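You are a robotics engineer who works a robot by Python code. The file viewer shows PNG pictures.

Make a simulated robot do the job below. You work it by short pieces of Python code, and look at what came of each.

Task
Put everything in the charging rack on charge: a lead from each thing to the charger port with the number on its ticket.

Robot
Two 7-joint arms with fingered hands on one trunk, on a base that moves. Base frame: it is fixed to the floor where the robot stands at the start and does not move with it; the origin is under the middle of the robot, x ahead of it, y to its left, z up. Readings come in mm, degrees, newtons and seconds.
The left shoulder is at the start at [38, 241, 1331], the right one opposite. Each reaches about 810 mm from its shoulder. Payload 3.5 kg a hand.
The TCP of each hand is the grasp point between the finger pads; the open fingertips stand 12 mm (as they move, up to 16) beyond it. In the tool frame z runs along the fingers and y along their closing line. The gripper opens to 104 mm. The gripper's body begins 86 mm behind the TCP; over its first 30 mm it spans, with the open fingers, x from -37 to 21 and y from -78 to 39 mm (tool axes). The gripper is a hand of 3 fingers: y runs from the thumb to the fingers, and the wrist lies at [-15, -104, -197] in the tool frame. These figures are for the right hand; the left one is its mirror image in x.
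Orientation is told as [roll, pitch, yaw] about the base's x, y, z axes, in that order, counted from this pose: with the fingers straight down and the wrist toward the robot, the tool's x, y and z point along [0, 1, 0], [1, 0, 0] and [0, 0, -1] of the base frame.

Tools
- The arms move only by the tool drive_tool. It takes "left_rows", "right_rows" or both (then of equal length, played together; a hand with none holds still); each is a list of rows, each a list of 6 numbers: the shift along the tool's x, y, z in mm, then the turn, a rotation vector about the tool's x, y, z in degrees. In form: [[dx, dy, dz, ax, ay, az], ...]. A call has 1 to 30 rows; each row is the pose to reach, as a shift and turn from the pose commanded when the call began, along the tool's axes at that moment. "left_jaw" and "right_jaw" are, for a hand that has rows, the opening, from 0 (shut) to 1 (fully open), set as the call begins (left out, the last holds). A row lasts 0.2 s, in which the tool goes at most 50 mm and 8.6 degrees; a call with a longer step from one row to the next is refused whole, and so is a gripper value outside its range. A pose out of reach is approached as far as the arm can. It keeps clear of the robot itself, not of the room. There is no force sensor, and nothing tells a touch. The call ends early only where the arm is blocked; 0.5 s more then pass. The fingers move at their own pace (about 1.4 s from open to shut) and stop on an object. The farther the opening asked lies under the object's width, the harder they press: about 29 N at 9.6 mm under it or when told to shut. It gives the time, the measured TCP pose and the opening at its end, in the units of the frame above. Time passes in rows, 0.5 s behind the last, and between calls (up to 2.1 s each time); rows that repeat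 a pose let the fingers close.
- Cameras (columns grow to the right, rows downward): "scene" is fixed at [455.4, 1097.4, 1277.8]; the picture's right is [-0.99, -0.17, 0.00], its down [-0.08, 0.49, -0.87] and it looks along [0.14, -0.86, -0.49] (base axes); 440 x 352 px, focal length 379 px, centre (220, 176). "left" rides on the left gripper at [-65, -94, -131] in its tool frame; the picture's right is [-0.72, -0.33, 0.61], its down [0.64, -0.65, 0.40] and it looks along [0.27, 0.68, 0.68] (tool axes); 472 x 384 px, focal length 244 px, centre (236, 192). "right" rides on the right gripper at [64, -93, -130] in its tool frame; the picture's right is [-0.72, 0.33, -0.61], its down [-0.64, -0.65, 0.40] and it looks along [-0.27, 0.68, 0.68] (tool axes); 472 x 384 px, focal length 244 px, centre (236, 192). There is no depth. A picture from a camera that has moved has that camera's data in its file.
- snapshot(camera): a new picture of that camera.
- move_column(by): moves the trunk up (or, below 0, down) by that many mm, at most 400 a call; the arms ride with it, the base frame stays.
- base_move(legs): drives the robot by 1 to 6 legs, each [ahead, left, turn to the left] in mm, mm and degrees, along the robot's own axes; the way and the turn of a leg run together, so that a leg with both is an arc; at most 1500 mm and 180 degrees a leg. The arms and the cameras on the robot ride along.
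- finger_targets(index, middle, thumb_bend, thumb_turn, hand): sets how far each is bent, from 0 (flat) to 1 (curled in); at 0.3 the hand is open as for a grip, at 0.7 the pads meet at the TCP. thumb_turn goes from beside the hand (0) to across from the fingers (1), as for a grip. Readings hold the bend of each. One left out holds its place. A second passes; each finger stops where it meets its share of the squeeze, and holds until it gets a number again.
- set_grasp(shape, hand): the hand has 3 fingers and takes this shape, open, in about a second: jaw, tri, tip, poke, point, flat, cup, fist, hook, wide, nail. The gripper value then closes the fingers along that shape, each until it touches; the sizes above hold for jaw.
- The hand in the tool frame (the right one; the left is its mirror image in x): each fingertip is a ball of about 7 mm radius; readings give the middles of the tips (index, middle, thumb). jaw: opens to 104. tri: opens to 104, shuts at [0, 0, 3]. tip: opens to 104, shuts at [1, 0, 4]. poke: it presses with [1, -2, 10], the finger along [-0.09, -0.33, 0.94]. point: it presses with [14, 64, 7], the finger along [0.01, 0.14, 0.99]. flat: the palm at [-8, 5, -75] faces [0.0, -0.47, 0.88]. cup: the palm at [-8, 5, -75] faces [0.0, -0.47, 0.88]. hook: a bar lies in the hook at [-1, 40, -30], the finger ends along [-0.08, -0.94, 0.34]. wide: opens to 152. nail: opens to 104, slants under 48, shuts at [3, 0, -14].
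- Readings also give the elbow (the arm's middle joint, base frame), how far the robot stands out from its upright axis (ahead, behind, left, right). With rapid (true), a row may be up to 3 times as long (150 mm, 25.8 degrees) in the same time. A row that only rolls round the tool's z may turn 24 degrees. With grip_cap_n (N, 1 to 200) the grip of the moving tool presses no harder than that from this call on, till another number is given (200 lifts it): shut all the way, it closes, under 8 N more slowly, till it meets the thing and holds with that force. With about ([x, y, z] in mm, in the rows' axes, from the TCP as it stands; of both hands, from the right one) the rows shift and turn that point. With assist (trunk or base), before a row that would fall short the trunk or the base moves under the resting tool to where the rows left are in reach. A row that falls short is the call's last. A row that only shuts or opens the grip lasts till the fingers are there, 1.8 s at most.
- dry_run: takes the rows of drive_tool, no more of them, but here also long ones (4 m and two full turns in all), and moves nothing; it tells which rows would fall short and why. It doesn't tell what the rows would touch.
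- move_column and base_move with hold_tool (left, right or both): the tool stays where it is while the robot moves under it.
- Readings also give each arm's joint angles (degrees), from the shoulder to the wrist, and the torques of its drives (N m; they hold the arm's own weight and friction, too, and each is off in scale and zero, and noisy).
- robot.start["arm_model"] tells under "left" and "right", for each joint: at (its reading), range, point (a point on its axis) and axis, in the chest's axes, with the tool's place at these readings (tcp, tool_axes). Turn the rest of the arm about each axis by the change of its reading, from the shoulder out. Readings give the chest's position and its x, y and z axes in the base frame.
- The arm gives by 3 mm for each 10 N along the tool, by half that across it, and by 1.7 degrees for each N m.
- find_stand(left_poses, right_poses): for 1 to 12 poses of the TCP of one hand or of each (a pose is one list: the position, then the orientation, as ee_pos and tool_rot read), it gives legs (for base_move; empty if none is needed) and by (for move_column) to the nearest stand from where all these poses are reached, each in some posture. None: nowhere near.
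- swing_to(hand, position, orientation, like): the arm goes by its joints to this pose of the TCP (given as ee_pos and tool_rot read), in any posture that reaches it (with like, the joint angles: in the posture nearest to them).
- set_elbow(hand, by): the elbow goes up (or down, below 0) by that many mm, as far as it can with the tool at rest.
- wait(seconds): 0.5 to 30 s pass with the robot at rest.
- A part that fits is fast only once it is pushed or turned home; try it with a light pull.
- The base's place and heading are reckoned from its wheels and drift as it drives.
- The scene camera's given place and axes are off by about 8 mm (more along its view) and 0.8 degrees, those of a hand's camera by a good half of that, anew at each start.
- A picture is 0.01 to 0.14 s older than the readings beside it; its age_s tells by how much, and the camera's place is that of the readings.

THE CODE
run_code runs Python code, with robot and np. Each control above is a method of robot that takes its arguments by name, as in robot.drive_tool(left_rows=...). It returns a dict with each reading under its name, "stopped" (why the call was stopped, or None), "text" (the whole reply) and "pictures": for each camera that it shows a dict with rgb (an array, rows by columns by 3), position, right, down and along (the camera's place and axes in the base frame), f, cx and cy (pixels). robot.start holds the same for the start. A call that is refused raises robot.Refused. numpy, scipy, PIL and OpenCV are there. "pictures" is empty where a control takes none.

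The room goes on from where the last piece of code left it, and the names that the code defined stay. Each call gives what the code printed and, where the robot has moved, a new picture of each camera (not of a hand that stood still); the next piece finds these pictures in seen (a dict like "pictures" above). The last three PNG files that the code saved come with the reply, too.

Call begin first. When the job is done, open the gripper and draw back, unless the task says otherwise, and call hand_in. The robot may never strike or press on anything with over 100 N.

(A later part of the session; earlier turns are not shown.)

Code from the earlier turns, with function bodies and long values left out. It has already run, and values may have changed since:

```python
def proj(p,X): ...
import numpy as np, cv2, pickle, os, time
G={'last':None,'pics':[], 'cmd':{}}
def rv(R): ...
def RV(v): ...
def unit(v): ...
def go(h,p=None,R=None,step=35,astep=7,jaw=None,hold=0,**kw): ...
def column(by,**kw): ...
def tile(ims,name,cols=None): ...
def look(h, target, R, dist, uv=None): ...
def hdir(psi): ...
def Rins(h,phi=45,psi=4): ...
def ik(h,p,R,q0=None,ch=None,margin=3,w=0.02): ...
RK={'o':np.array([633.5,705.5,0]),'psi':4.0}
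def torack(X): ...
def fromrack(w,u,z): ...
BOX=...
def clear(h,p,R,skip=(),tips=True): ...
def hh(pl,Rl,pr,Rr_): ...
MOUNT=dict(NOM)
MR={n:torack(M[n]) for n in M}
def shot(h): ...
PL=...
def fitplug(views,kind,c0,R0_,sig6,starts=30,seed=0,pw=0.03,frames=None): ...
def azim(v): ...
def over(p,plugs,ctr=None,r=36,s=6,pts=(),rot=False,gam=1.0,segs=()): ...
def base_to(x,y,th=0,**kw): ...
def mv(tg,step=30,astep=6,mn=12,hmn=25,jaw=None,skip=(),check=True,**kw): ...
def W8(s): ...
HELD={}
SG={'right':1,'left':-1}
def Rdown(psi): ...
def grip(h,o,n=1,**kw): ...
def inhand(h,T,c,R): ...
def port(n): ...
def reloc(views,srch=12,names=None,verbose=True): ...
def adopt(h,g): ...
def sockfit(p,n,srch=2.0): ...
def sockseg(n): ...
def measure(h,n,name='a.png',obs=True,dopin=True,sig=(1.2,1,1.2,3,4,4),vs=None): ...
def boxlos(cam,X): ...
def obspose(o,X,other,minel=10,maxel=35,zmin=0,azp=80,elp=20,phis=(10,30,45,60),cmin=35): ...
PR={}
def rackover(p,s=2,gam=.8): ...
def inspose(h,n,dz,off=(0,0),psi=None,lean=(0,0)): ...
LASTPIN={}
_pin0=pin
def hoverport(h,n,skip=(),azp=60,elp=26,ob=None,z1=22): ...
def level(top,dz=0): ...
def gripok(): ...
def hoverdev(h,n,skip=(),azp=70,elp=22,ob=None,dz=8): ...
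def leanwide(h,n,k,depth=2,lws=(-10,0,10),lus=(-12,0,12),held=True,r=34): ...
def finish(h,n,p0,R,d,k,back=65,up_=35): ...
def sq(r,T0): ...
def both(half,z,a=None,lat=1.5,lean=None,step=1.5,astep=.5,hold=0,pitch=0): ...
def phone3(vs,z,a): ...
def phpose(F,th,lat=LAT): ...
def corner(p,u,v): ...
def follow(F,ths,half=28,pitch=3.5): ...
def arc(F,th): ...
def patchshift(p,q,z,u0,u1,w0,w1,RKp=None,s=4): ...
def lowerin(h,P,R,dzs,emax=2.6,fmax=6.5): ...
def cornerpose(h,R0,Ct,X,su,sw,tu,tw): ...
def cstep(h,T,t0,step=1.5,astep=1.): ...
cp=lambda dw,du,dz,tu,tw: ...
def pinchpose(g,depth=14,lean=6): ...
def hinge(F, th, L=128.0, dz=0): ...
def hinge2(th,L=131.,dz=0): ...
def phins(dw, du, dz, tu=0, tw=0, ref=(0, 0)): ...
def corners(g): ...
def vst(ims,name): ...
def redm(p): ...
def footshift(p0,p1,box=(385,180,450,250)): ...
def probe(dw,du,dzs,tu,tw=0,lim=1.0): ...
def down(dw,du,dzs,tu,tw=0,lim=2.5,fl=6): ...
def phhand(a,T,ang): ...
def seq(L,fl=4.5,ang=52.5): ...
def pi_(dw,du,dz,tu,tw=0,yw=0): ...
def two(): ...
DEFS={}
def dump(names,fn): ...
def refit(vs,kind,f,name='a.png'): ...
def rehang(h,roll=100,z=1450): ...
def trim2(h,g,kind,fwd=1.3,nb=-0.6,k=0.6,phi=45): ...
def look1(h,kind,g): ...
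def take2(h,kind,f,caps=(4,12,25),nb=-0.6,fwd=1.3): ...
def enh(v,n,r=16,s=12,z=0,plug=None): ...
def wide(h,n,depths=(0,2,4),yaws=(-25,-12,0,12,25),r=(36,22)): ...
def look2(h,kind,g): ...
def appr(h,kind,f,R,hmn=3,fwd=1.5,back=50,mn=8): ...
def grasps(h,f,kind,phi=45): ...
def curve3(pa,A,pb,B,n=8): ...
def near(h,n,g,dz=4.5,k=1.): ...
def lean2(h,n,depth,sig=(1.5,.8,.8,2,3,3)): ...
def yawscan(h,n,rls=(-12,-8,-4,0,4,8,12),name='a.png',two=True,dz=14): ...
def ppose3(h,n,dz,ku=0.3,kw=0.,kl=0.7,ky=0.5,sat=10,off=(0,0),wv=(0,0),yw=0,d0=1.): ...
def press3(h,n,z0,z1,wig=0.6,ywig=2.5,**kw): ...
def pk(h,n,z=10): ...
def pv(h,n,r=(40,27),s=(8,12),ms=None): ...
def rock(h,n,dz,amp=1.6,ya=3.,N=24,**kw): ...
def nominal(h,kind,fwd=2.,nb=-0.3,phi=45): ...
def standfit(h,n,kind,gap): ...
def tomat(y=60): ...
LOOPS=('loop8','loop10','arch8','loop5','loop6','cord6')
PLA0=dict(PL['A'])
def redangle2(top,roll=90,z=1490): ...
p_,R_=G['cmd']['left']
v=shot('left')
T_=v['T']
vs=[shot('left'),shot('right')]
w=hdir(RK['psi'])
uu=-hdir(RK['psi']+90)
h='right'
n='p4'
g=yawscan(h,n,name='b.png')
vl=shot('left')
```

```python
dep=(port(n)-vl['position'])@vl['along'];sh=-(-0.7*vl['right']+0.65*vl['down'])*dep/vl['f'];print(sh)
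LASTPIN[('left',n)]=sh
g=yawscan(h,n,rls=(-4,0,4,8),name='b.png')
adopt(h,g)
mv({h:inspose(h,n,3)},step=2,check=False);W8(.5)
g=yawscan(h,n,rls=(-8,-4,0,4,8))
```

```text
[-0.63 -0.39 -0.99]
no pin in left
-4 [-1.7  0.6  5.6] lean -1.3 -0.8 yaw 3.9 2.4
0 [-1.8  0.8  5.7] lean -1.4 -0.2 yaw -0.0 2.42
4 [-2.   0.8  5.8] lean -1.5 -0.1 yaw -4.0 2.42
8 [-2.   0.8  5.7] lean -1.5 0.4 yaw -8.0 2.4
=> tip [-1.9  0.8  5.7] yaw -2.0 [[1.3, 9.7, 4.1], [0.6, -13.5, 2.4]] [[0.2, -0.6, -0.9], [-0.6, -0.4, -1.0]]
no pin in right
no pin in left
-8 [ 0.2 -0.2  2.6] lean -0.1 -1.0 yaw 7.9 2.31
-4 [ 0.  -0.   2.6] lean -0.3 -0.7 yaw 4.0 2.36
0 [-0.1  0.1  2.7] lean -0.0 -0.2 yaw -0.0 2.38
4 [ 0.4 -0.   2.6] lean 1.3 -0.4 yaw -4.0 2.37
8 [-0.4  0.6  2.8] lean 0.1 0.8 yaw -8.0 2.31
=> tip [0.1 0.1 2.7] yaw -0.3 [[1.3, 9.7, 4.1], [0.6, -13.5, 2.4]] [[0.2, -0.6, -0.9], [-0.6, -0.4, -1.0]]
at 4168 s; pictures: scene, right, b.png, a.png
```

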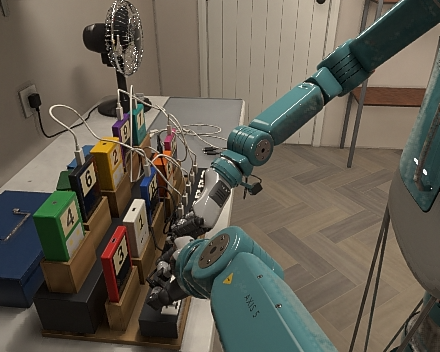

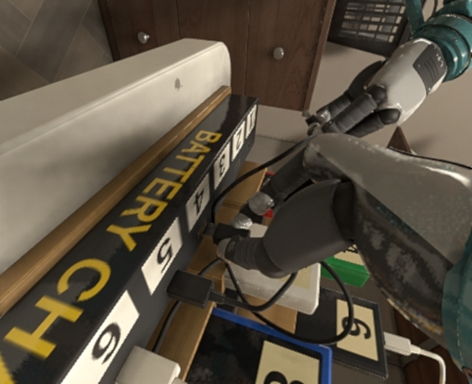

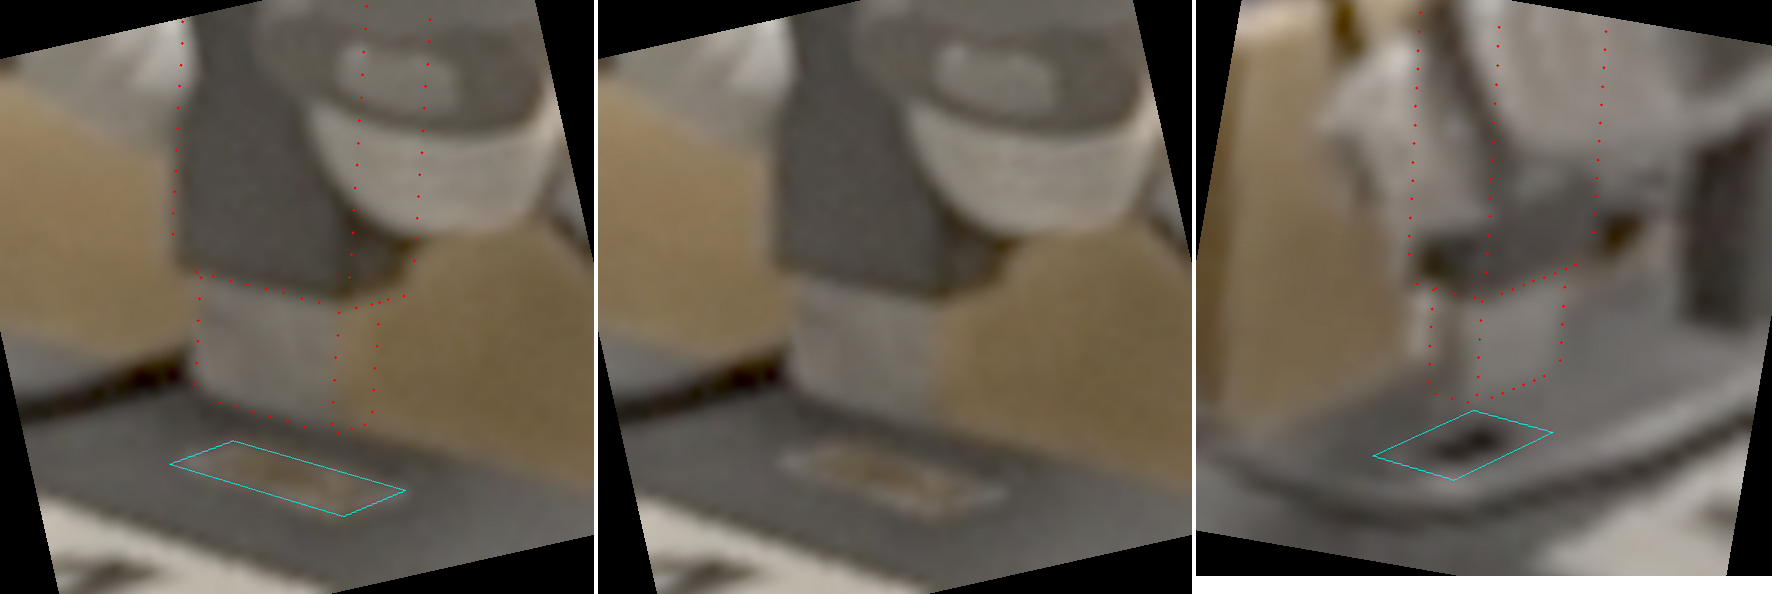

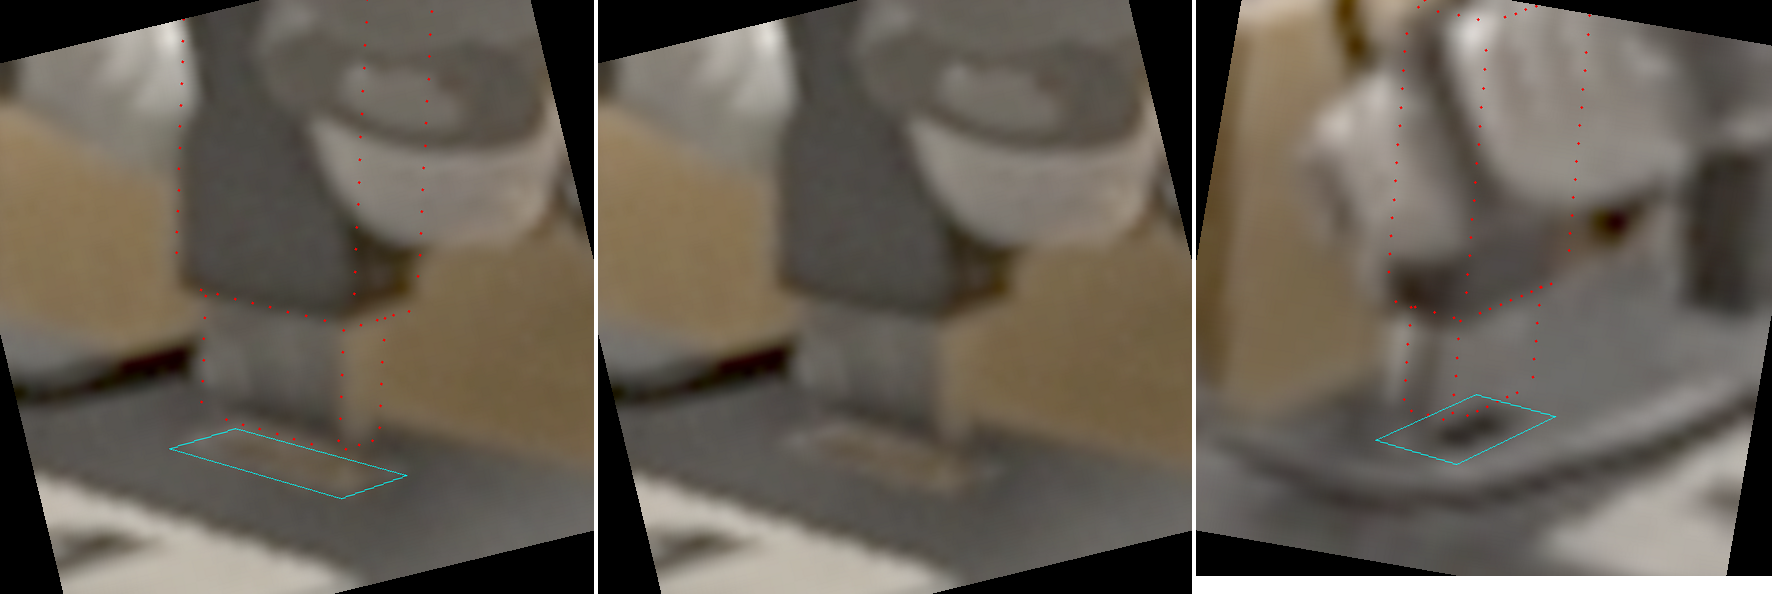

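```python
adopt(h,g)
kw0=dict(ku=0.1,kl=0.3,ky=0.1,sat=9,d0=2.,off=(0,0.25))
press3(h,n,1.5,-4,ywig=2.5,wig=0.7,**kw0);vs=pv(h,n,r=(30,20),s=(10,15))
```

```text
dz -4 err [-0.   1.  -0.4] F [-1.  0.  3.] [[1.0, 10.8, 3.4], [0.0, -14.0, 3.1]]
at 4172 s; pictures: scene, right, a.png
```

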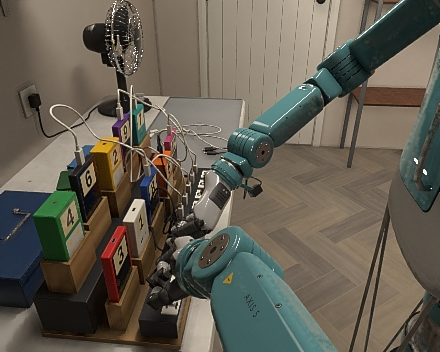

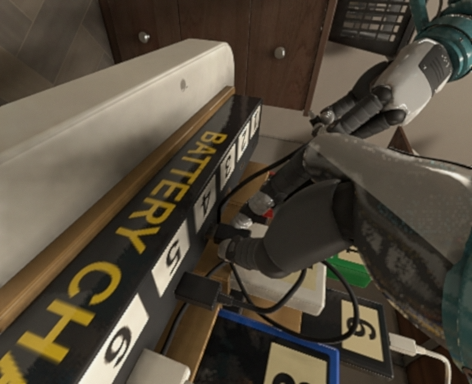

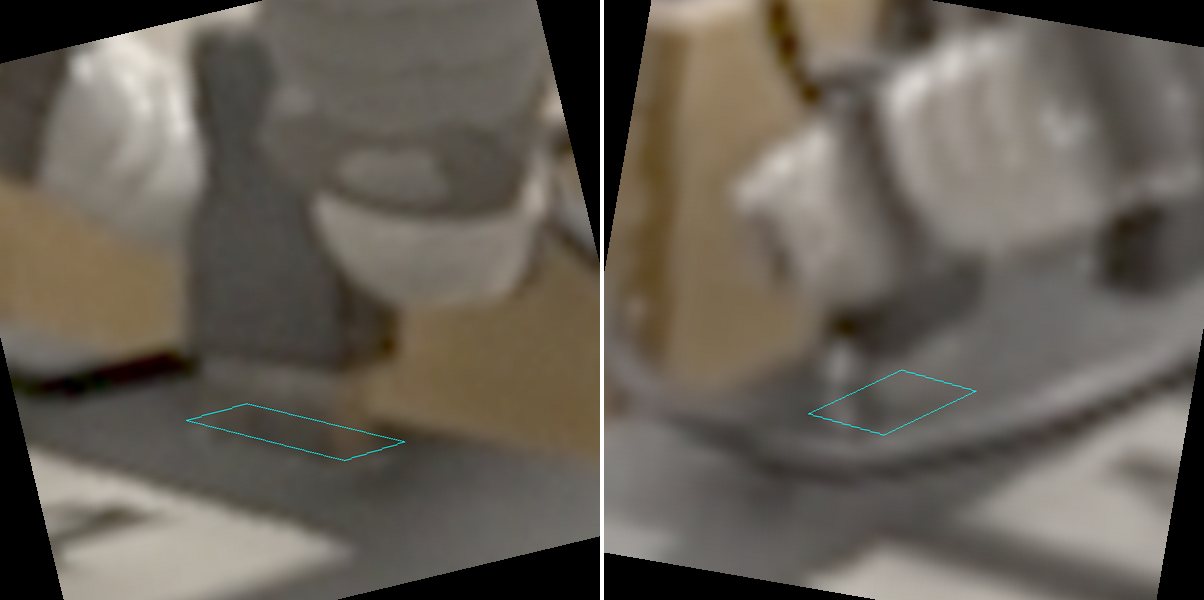

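```python
kw_=dict(ku=0.22,kl=0.55,ky=0.3,sat=9,d0=4.,off=(0,0.25))
press3(h,n,-4,-10.5,ywig=2.5,wig=0.7,**kw_);vs=pv(h,n,r=(30,20),s=(10,15))
```

```text
dz -10.5 err [-1.1  1.1  1.5] F [-0.  2.  6.] [[0.6, 12.3, 5.1], [-3.1, -10.9, 2.8]]
at 4176 s; pictures: scene, right, a.png
```

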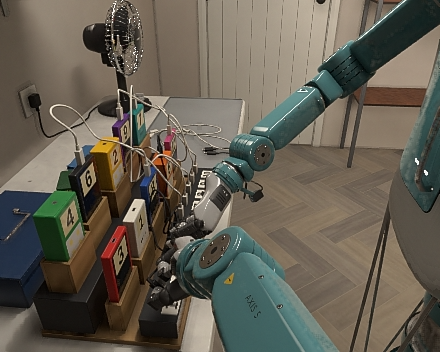

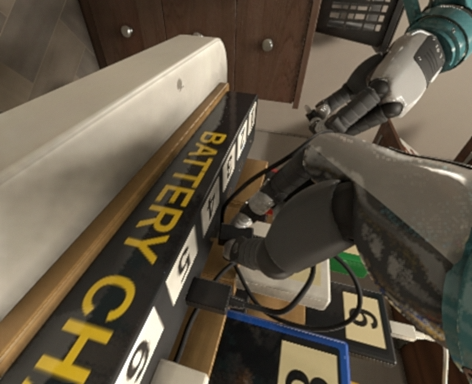

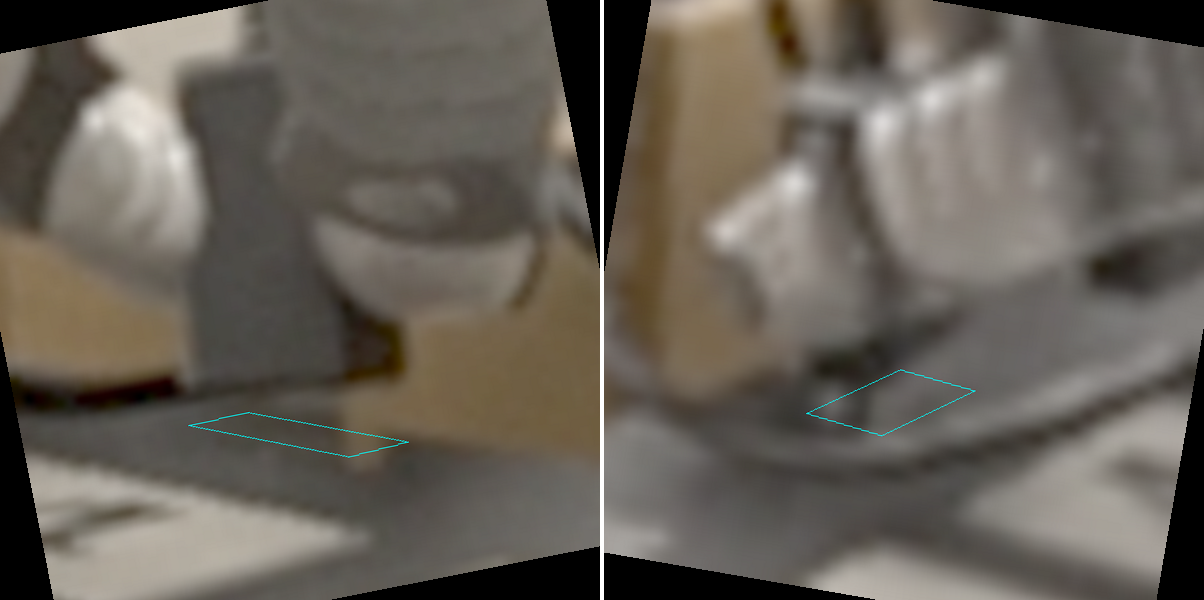

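```python
g=leanwide(h,n,'A',depth=5,lws=(-6,0,6),lus=(0,7,14));print(torack(G['meas'][h][0])-MR[n],torack(G['cmd'][h][0])-MR[n])
```

```text
no pin in right
no pin in left
tip [ 0.8  0.2 -5.4] ctr [ 0.3 -0.6 15.9] lean(w,u) 1.5 2.2 yaw -1.5 2.28 {'fwd': 0.1, 'y': -1.5, 'n': 0.8, 'phi': 40.5, 'skew': -6.6, 'roll': 3.5}
[-3.33 -1.95 18.37] [-2.45 -0.66 16.82]
at 4176 s; pictures: a.png
```

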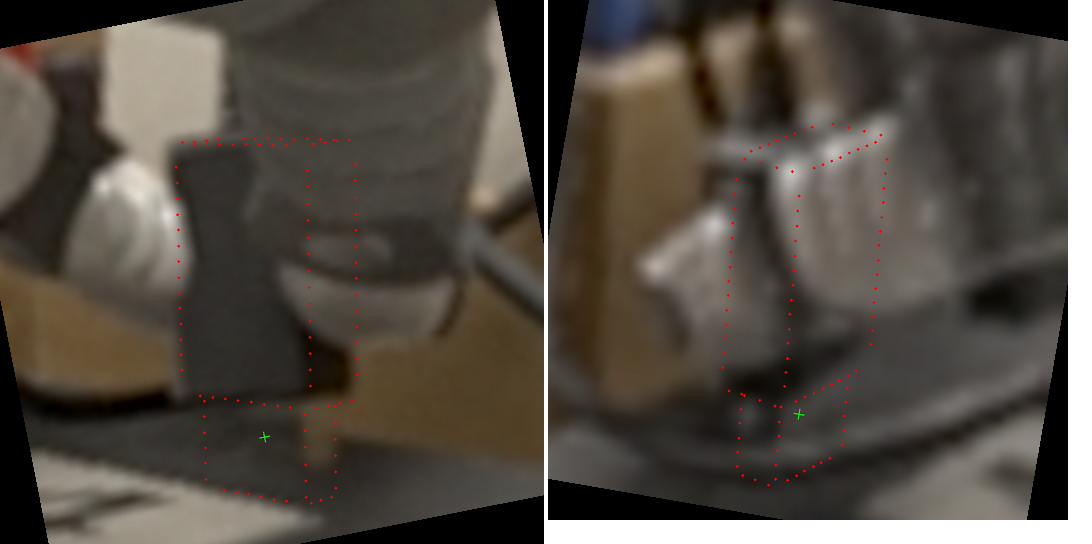

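```python
kw_=dict(ku=0.22,kl=0.55,ky=0.3,sat=9,d0=2.,off=(-0.8,3.2))
r=go(h,*ppose3(h,n,-9,**kw_),step=0.8)
rock(h,n,-9.5,amp=0.8,ya=2.5,N=12,**kw_);vs=pv(h,n,r=(30,20),s=(10,15))
```

```text
rock -9.5 err [-1.7  2.7  2. ] F [-0.  2.  5.] [[0.6, 12.3, 5.1], [-2.9, -11.1, 2.3]]
at 4180 s; pictures: scene, a.png
```

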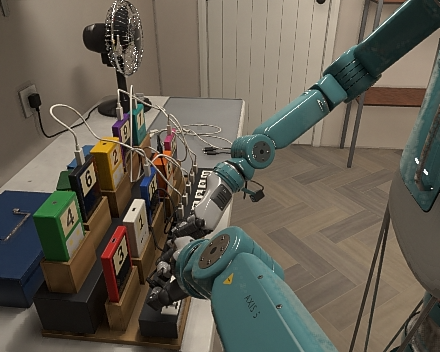

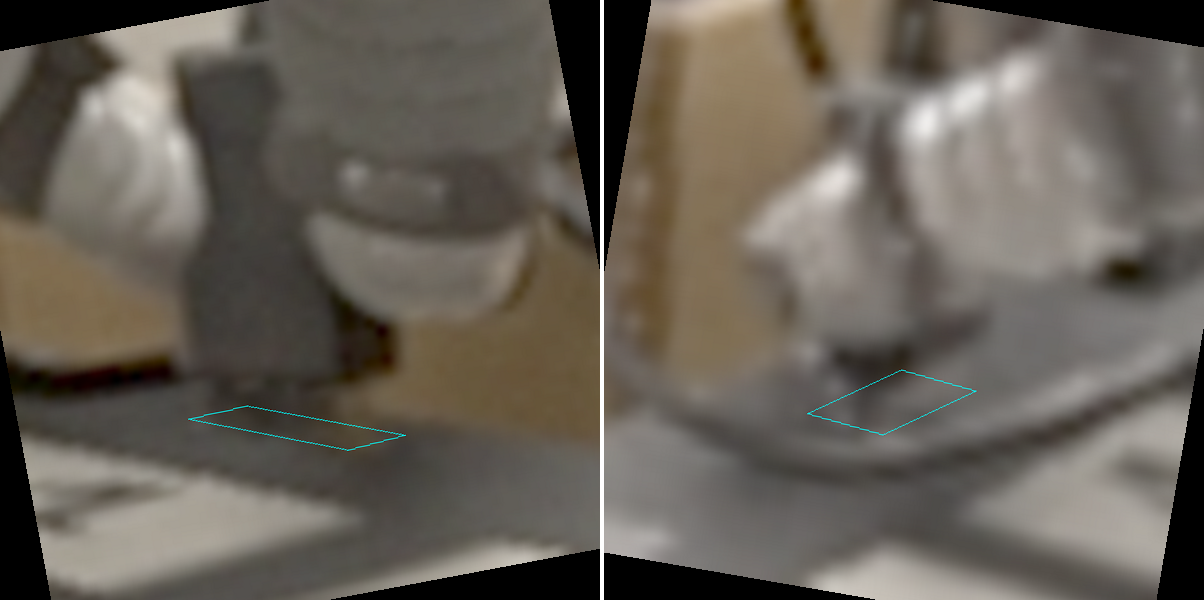

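```python
pm,Rm=G['meas'][h];p0,Rc=G['cmd'][h]
go(h,p0+0.8*(pm-p0),Rc,step=1)
grip(h,(16+13)/104,grip_cap_n=200)
nominal(h,'A');go(h,*inspose(h,n,-5),step=1.5);W8(.5)
g=standfit(h,n,'A',4.3);print(G['last']['left_fingertips'])
```

```text
no pin in right
no pin in left
ctr [ 0.4 -0.7 17.1] gap 5.1 lean(w,u) -2.9 5.7 2.19 {'fwd': -0.4, 'y': 2.2, 'n': 0.0, 'phi': 42.1, 'skew': -5.6, 'roll': -1.3}
[[-5.1, 8.0, -12.8], [8.7, -3.9, -58.2], [-2.9, -12.1, -15.8]]
at 4183 s; pictures: scene, right, a.png
```

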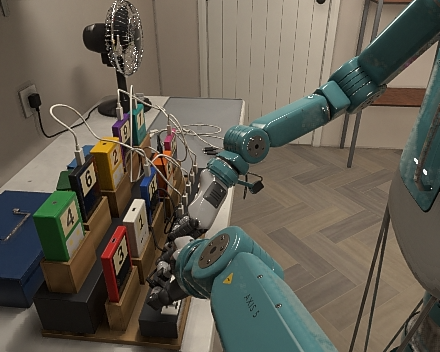

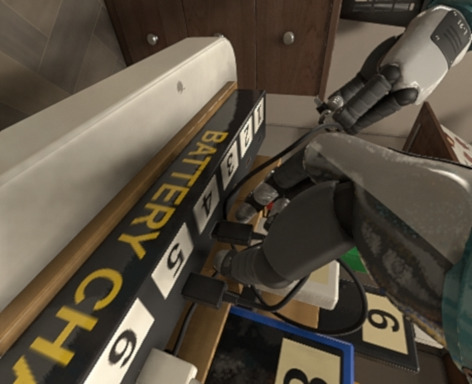

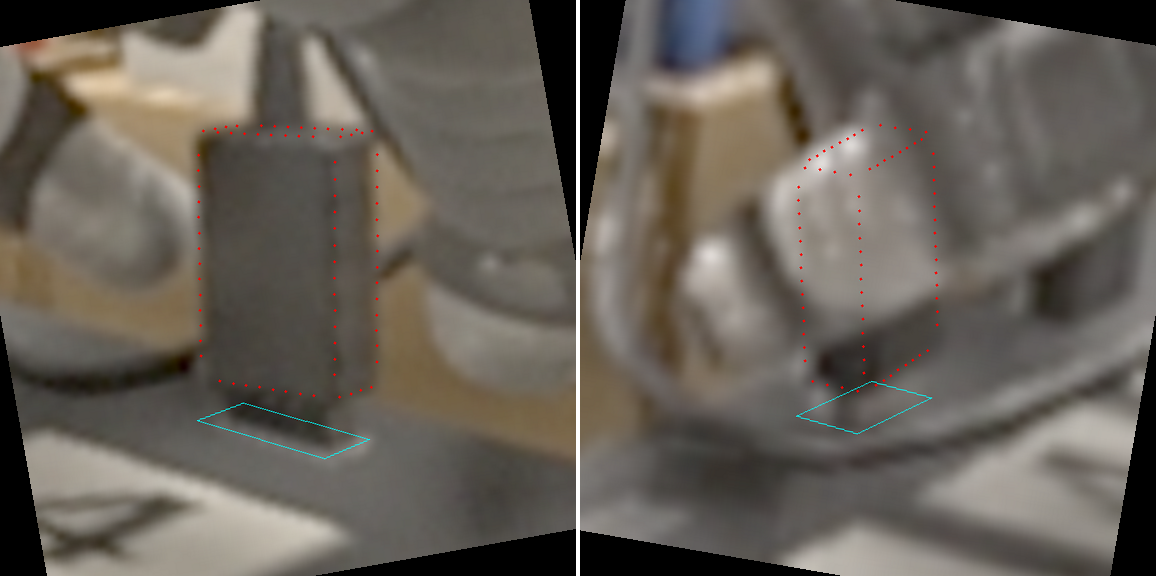

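```python
p0,Rc=G['cmd'][h];go(h,p0+[0,0,1.7]-0.9*uu,Rc,step=1)
for cap in (4,12,30): grip(h,0.0,grip_cap_n=cap)
print(G['last'][h+'_fingertips'])
Rp=Rdown(RK['psi']);Rp=Rp if (Rp[:,1]@Rc[:,1])>0 else Rp@RV([180,0,0])
adopt(h,(port(n)+[0,0,PL['A']['L']/2+5.1],Rp))
print(G['cmd'][h][0]-inspose(h,n,-4.2)[0],rv(Rc.T@inspose(h,n,-4.2)[1]))
PR['t0']=np.array(G['last'][h+'_joint torques'])
kw_=dict(ku=0.3,kl=0.55,ky=0.3,sat=9,d0=4.5)
press3(h,n,-4.2,-10,ywig=2.5,wig=0.7,**kw_);vs=pv(h,n,r=(30,20),s=(10,15))
```

```text
[[1.7, 10.8, 3.6], [-7.5, -3.9, -57.5], [-0.4, -13.2, 2.8]]
[ 0.  0. -0.] [-0.  0.  0.]
dz -10 err [1.2 0.7 2.9] F [-2. -0.  9.] [[1.7, 10.8, 3.6], [-0.4, -12.5, 1.5]]
at 4193 s; pictures: scene, right, a.png
```

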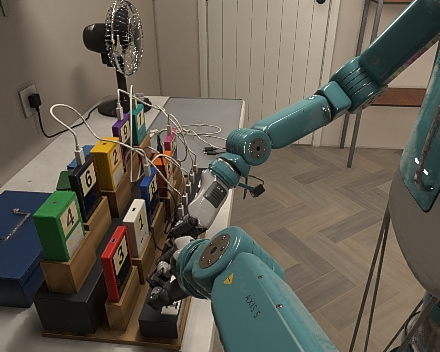

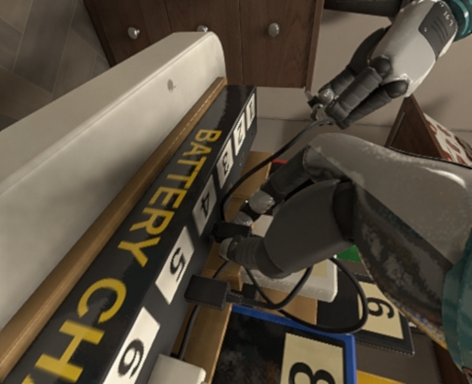

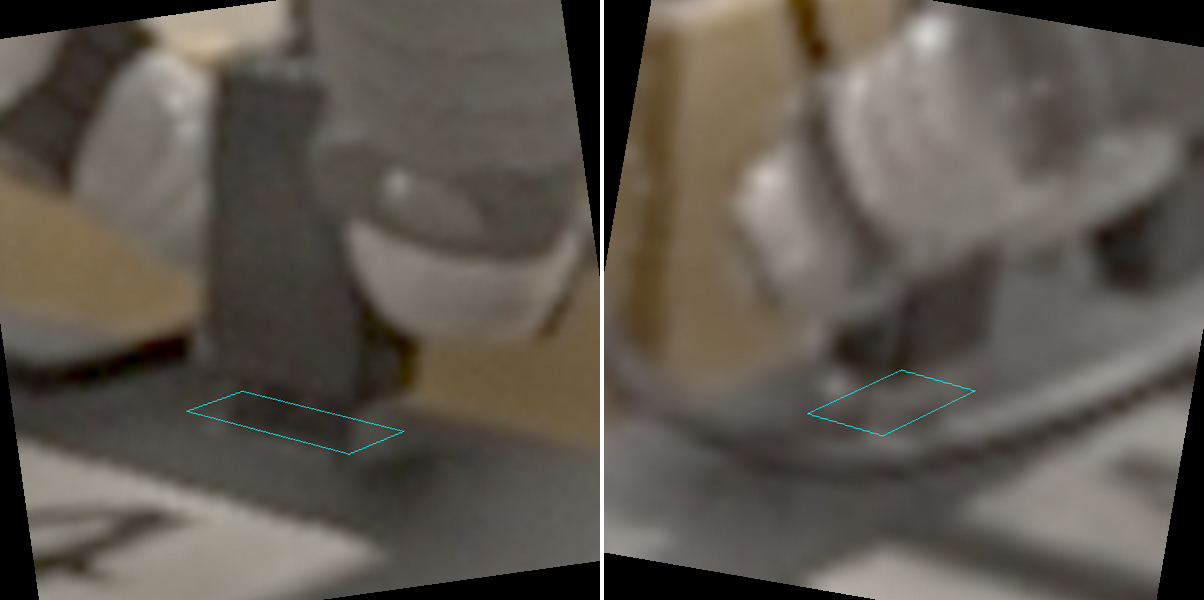

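```python
kw_=dict(ku=0.2,kl=0.55,ky=0.3,sat=9,d0=4.5,off=(0.3,-0.3))
press3(h,n,-10,-14.5,ywig=2.5,wig=0.7,**kw_);vs=pv(h,n,r=(30,20),s=(10,15))
```

```text
dz -14.5 err [1.7 1.4 3.9] F [-2. -1.  8.] [[1.7, 10.8, 3.6], [-0.4, -12.5, 1.5]]
at 4196 s; pictures: scene, right, a.png
```

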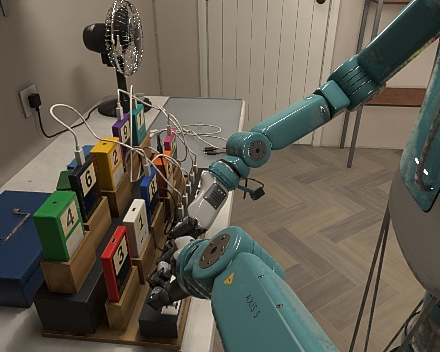

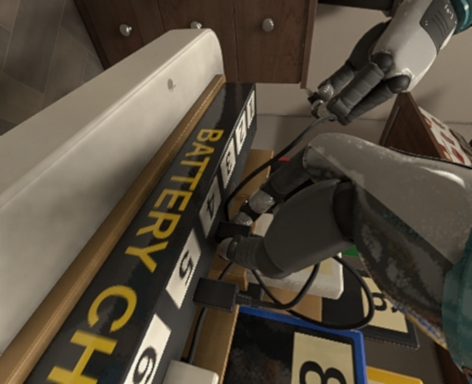

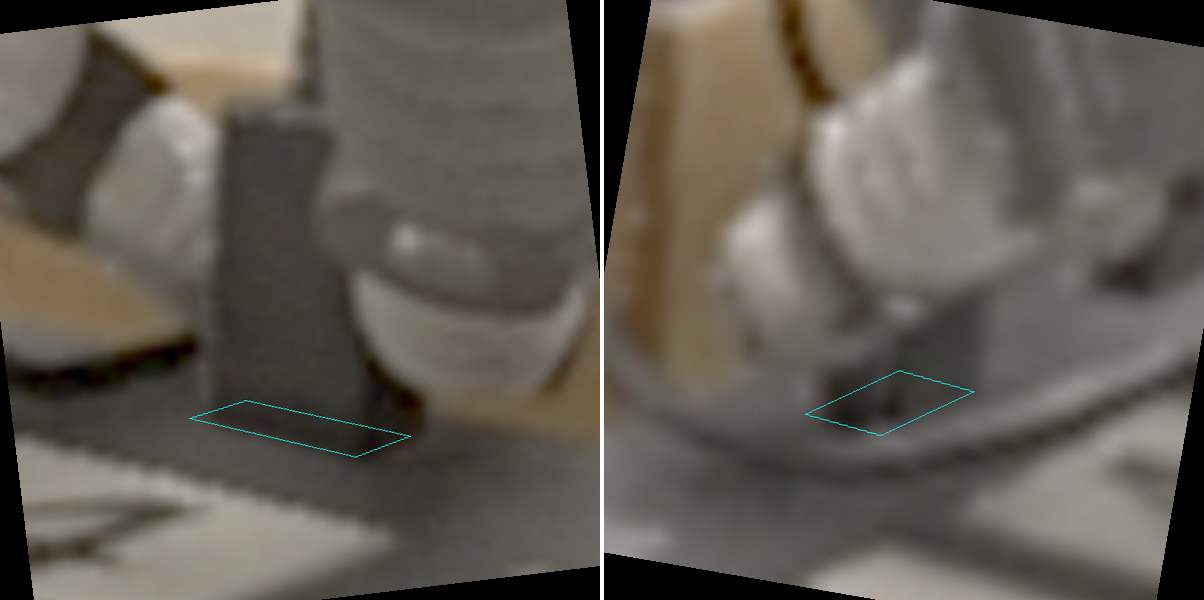

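```python
press3(h,n,-14.5,-17.5,ywig=2,wig=0.5,**kw_)
p0,Rc=G['cmd'][h]; ims=finish(h,n,p0,Rc,-6,'A',back=55,up_=45); tile(ims,'a.png');gripok()
```

```text
dz -17.5 err [ 1.  -0.4  6.2] F [-4. -2. 14.] [[1.7, 10.8, 3.6], [-0.4, -12.5, 1.5]]
unloaded [1.6 0.1 1.6]
p4 seat offset (w,u,z) [-0.5  0.2  0.7] 2.64
left [-5.1, 8.0, -12.8] [-2.9, -12.1, -15.8]
at 4205 s; pictures: scene, right, a.png
```

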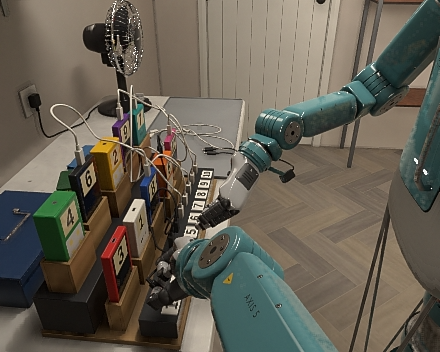

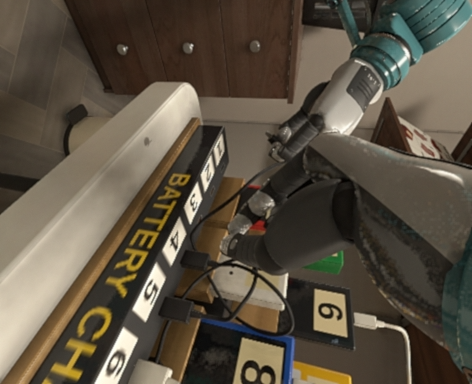

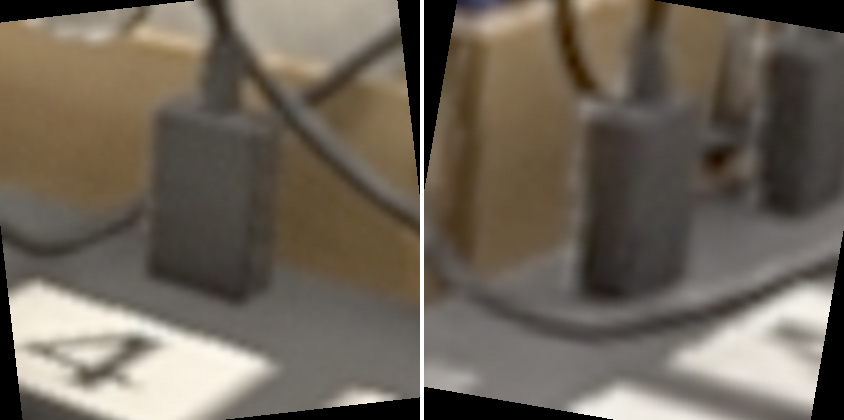

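```python
BOX['p4']=([-5,129,790],[5,147,826]);PL['A']=dict(PLA0)
open('/workdir/notes.txt','a').write('\np4 plug home t=4205 (black: use PLK dims).\n')
h='left';o='right';n='d4'
pl0=G['cmd']['left'][0];pr0=G['cmd']['right'][0]
mv({'left':[(pl0-15*w+[0,0,70],None),(fromrack(-10,10,1000),Rins('left',20,RK['psi']))],'right':[(pr0-25*w+[0,0,50],None),(fromrack(-70,215,985),Rins('right',40,RK['psi']))]},step=14,skip=LOOPS)
a_=shot('left');b_=shot('right');tile([rackover(a_),rackover(b_)],'a.png');gripok()
```

```text
left [-5.1, 8.0, -12.8] [-2.9, -12.1, -15.8]
at 4208 s; pictures: scene, right, left, a.png
```

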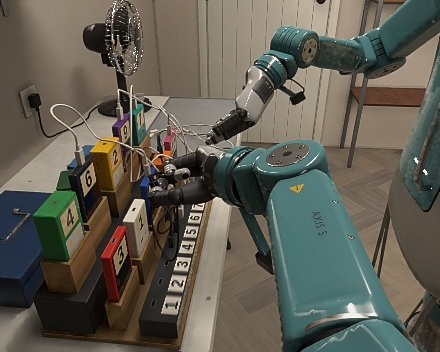

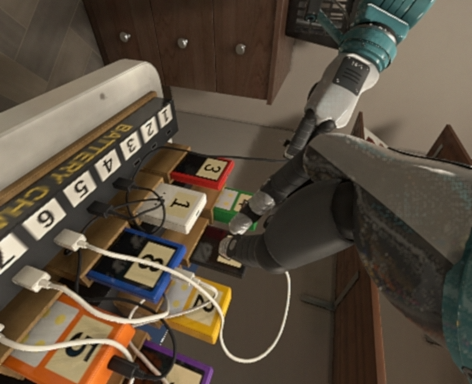

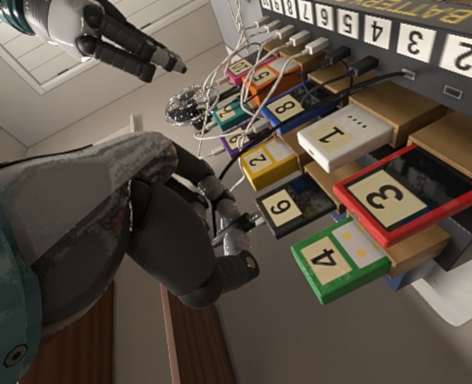

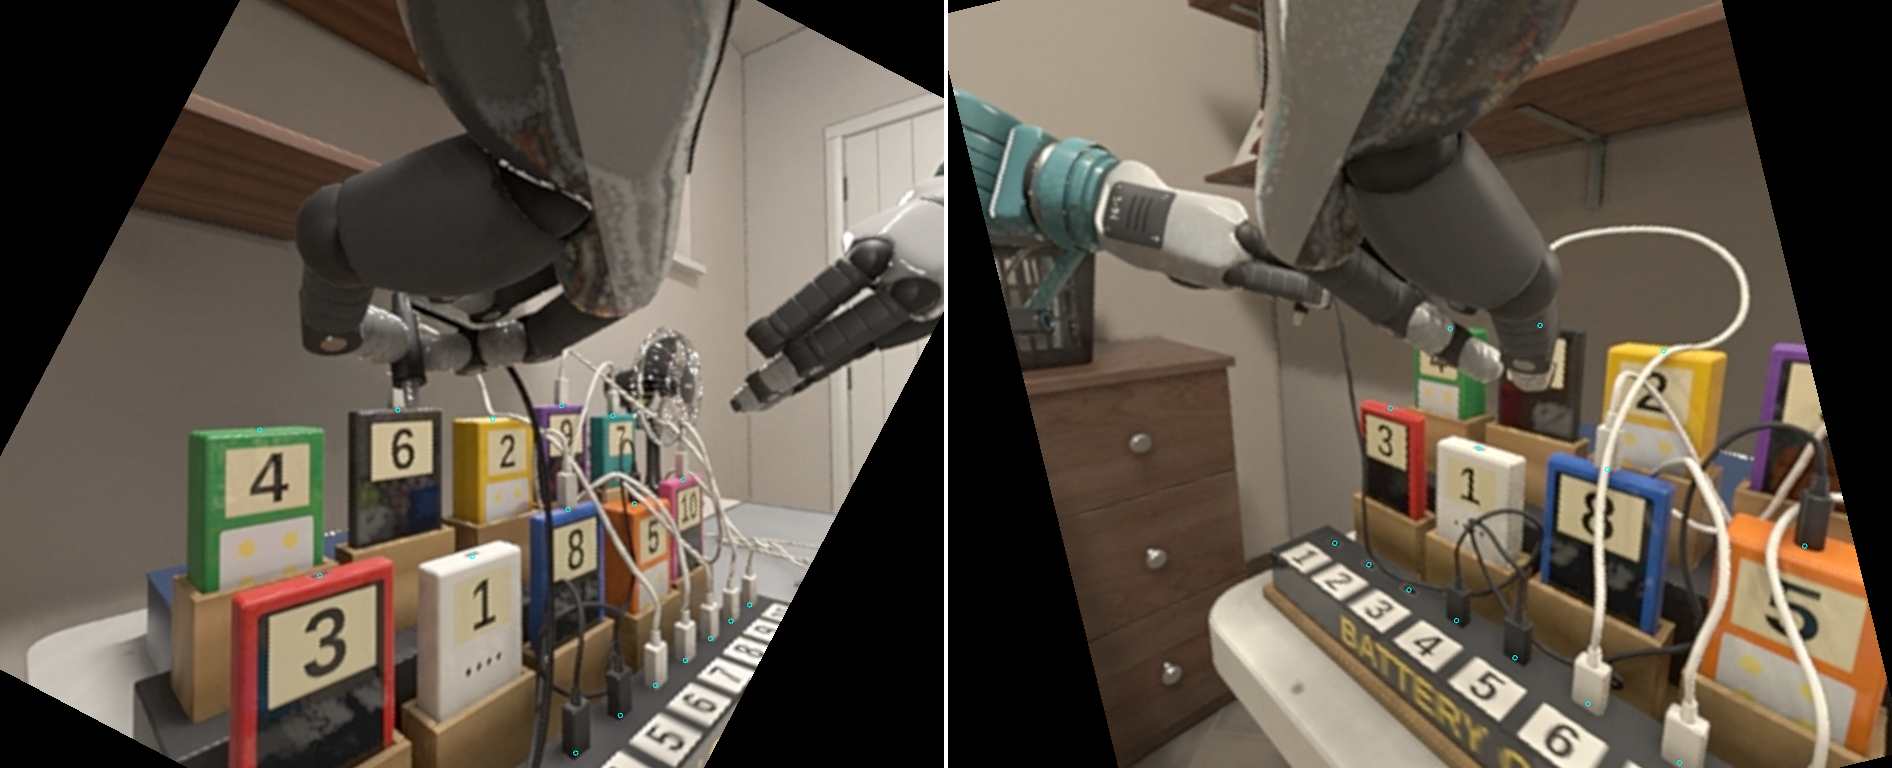

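```python
base_to(150,700,hold_tool='both')
vs=[shot('left'),shot('right')];reloc(vs,15);print(RK);w=hdir(RK['psi']); uu=-hdir(RK['psi']+90)
LASTPIN.clear()
ps=inspose(h,n,3);print(torack(ps[0]),clear(h,*ps,LOOPS))
ob=obspose(o,port(n),ps,minel=10,maxel=32,azp=50,elp=20,cmin=22);print(torack(ob[0]),clear(o,*ob))
```

```text
reloc n 5 shift [-0.13 -0.67 -0.05  0.62] err med/max 0.12 0.26
reloc n 5 shift [ 0.    0.01 -0.01 -0.  ] err med/max 0.12 0.27
{'o': array([580.26, 750.18,   0.32]), 'psi': np.float64(10.742966748964365)}
[144.6   17.06 993.25] (-1.9, 'back', 0)
obs [ 657.6   618.98 1080.47] el,az,D,clr,hh,los,phi,dps [12, 46, 320, 86, 77, 6, 10, 0]
[  51.53  143.32 1080.16] (85.7, 'd6plug', 11)
at 4211 s; pictures: scene
```

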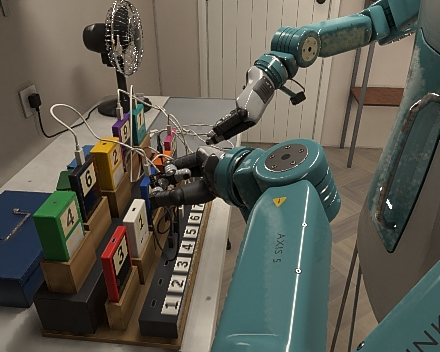

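```python
ob=obspose(o,port(n),ps,minel=16,maxel=32,azp=50,elp=22,cmin=22);print(torack(ob[0]))
g,vs=hoverdev(h,n,skip=LOOPS,ob=ob,dz=8);gripok()
```

```text
obs [ 715.64  684.55 1063.92] el,az,D,clr,hh,los,phi,dps [22, 80, 270, 29, 43, 4, 30, 45]
[ 120.78   89.72 1063.61]
apart 104.0
Traceback (most recent call last):
  File "code591", line 2, in <module>
    g,vs=hoverdev(h,n,skip=LOOPS,ob=ob,dz=8);gripok()
         ~~~~~~~~^^^^^^^^^^^^^^^^^^^^^^^^^^^
Exception: hands 23
at 4211 s; pictures: none, as the robot has not moved
```

```python
ob=obspose(o,port(n),ps,minel=10,maxel=32,azp=50,elp=20,cmin=22)
g,vs=hoverdev(h,n,skip=LOOPS,ob=ob,dz=8);gripok()
```

```text
obs [ 657.6   618.98 1080.47] el,az,D,clr,hh,los,phi,dps [12, 46, 320, 86, 77, 6, 10, 0]
apart 179.0
d4 tip(w,u,z) [0.97 0.02 6.61] pred [ 0.5 -0.3  8. ] lean(w,u) 1.1 -0.8 yaw -4.9 sc 1.88 pins [[-0.7, -1.3, -0.9], [-1.0, 0.3, -0.9]]
{'fwd': 3.9, 'y': -1.7, 'n': -17.2, 'phi': 3.6, 'skew': -1.8, 'roll': -5.0}
left [-5.1, 8.0, -12.8] [-2.9, -12.1, -15.8]
at 4218 s; pictures: scene, right, left, a.png
```

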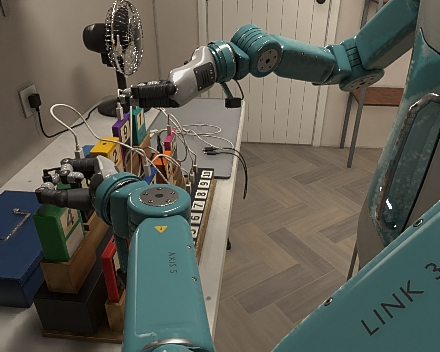

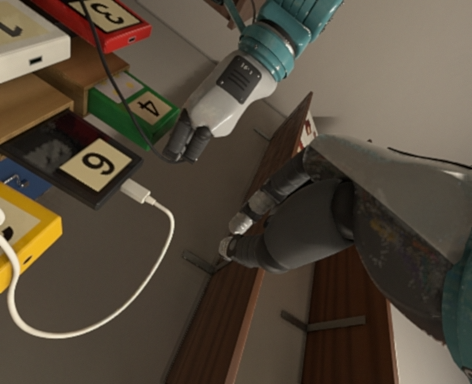

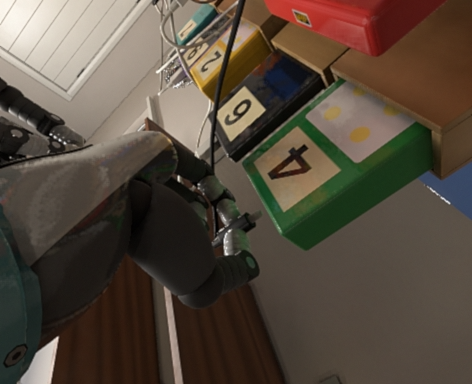

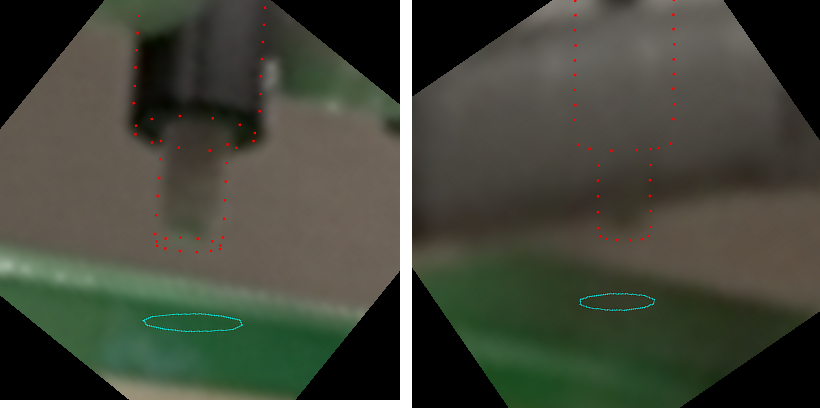

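```python
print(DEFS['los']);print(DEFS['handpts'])
def obs2(o,X,other,azp=70,elp=3,dele=6,Ds=(260,300,340,380),cmin=20,skip=(),hmin=40,zs=(4,12),top=6):
    L=[];s=SG[o]
    for phi in (0,15,30,45,60):
      for dps in (-15,0,15,30,45,60):
        R=Rins(o,phi,RK['psi']+s*dps)
        for D in Ds:
          for uv in [(a,b) for a in (110,140,170,200,230,260) for b in (70,100,130,160,190,230,270,310)]:
            if uv[0]>205 and uv[1]>130: continue
            p=look(o,X,R,D,(uv[0] if s>0 else 472-uv[0],uv[1]));cam=p+R@MOUNT[o][0];el=np.degrees(np.arcsin(unit(cam-X)[2]))
            az=s*(azim(X-cam)-RK['psi'])
            if abs(el-elp)>dele or abs(az-azp)>22: continue
            c=clear(o,p,R,skip)[0]
            if c<cmin: continue
            d=hh(p,R,*other) if o=='left' else hh(*other,p,R)
            if d<hmin or not all(boxlos(cam,X+[0,0,z]) for z in zs): continue
            sc=-D/40-abs(az-azp)/6-abs(el-elp)/3+min(d,80)/40+min(c,50)/25-np.hypot(uv[0]-236,uv[1]-192)/120
            L.append((sc,p,R,el,az,D,c,d,phi,dps,uv[0],uv[1],cam))
    L.sort(key=lambda t:-t[0]);out=[]
    for b in L[:40]:
        if ik(o,b[1],b[2],margin=8)[1]<1.5:
            print('obs',torack(b[1]).round(0),'cam',torack(b[12]).round(0),'el,az,D,clr,hh,phi,dps,uv',[round(float(x)) for x in b[3:12]]);out.append((b[1],b[2]))
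            if len(out)>=top: break
    return out
OB=obs2(o,port(n),G['cmd'][h],azp=68,elp=2)
```

```text
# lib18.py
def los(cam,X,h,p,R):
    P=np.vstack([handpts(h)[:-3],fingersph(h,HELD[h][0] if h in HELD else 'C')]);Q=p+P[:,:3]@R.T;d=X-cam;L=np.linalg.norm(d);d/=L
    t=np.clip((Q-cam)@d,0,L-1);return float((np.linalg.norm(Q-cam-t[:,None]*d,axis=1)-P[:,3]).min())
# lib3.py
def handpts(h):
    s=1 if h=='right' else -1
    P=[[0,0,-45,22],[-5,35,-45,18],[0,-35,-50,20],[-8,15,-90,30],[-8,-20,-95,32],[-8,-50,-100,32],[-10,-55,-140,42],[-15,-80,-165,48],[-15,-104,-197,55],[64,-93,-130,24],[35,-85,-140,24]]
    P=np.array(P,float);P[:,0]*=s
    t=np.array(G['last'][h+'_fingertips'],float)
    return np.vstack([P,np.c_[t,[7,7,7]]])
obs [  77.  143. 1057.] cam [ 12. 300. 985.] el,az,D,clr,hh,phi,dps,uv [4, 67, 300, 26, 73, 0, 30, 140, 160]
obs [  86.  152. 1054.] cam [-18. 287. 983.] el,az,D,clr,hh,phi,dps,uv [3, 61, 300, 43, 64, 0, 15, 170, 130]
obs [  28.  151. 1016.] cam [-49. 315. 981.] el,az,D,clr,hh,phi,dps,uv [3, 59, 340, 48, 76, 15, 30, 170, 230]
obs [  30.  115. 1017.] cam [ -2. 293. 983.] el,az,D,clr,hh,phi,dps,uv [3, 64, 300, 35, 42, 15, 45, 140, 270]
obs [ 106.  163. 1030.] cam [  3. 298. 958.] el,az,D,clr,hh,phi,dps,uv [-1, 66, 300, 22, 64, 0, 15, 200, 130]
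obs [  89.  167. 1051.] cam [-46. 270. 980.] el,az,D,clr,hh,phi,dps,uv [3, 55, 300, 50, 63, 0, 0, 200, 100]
at 4218 s; pictures: none, as the robot has not moved
```

```python
mv({o:OB[1]},step=14,skip=LOOPS);W8(.5)
PLB0=dict(PL['B']);PL['B']=dict(PLB0,tl=9.0,tw=5.0,tt=5.0)
LASTPIN.clear();g,vs=measure(h,n,sig=(1,.8,.8,2,2,2));print(inhand(h,vs[0]['T'],g[0],g[1]))
tile([over(v,[('B',g[0],g[1])],port(n)+[0,0,4],r=r_,s=s_,rot=True,gam=.6,segs=sockseg(n)) for v,r_,s_ in zip(vs,(60,36),(6,10))],'b.png')
```

```text
no pin in right
d4 tip(w,u,z) [2.06 0.8  7.56] pred [ 0.5 -0.3  8.5] lean(w,u) 1.8 -0.3 yaw -4.9 sc 2.42 pins [[-0.6, -1.2, -0.8], [0.0]]
{'fwd': 3.3, 'y': -1.1, 'n': -16.4, 'phi': 4.2, 'skew': -1.2, 'roll': -5.0}
at 4220 s; pictures: scene, right, a.png, b.png
```

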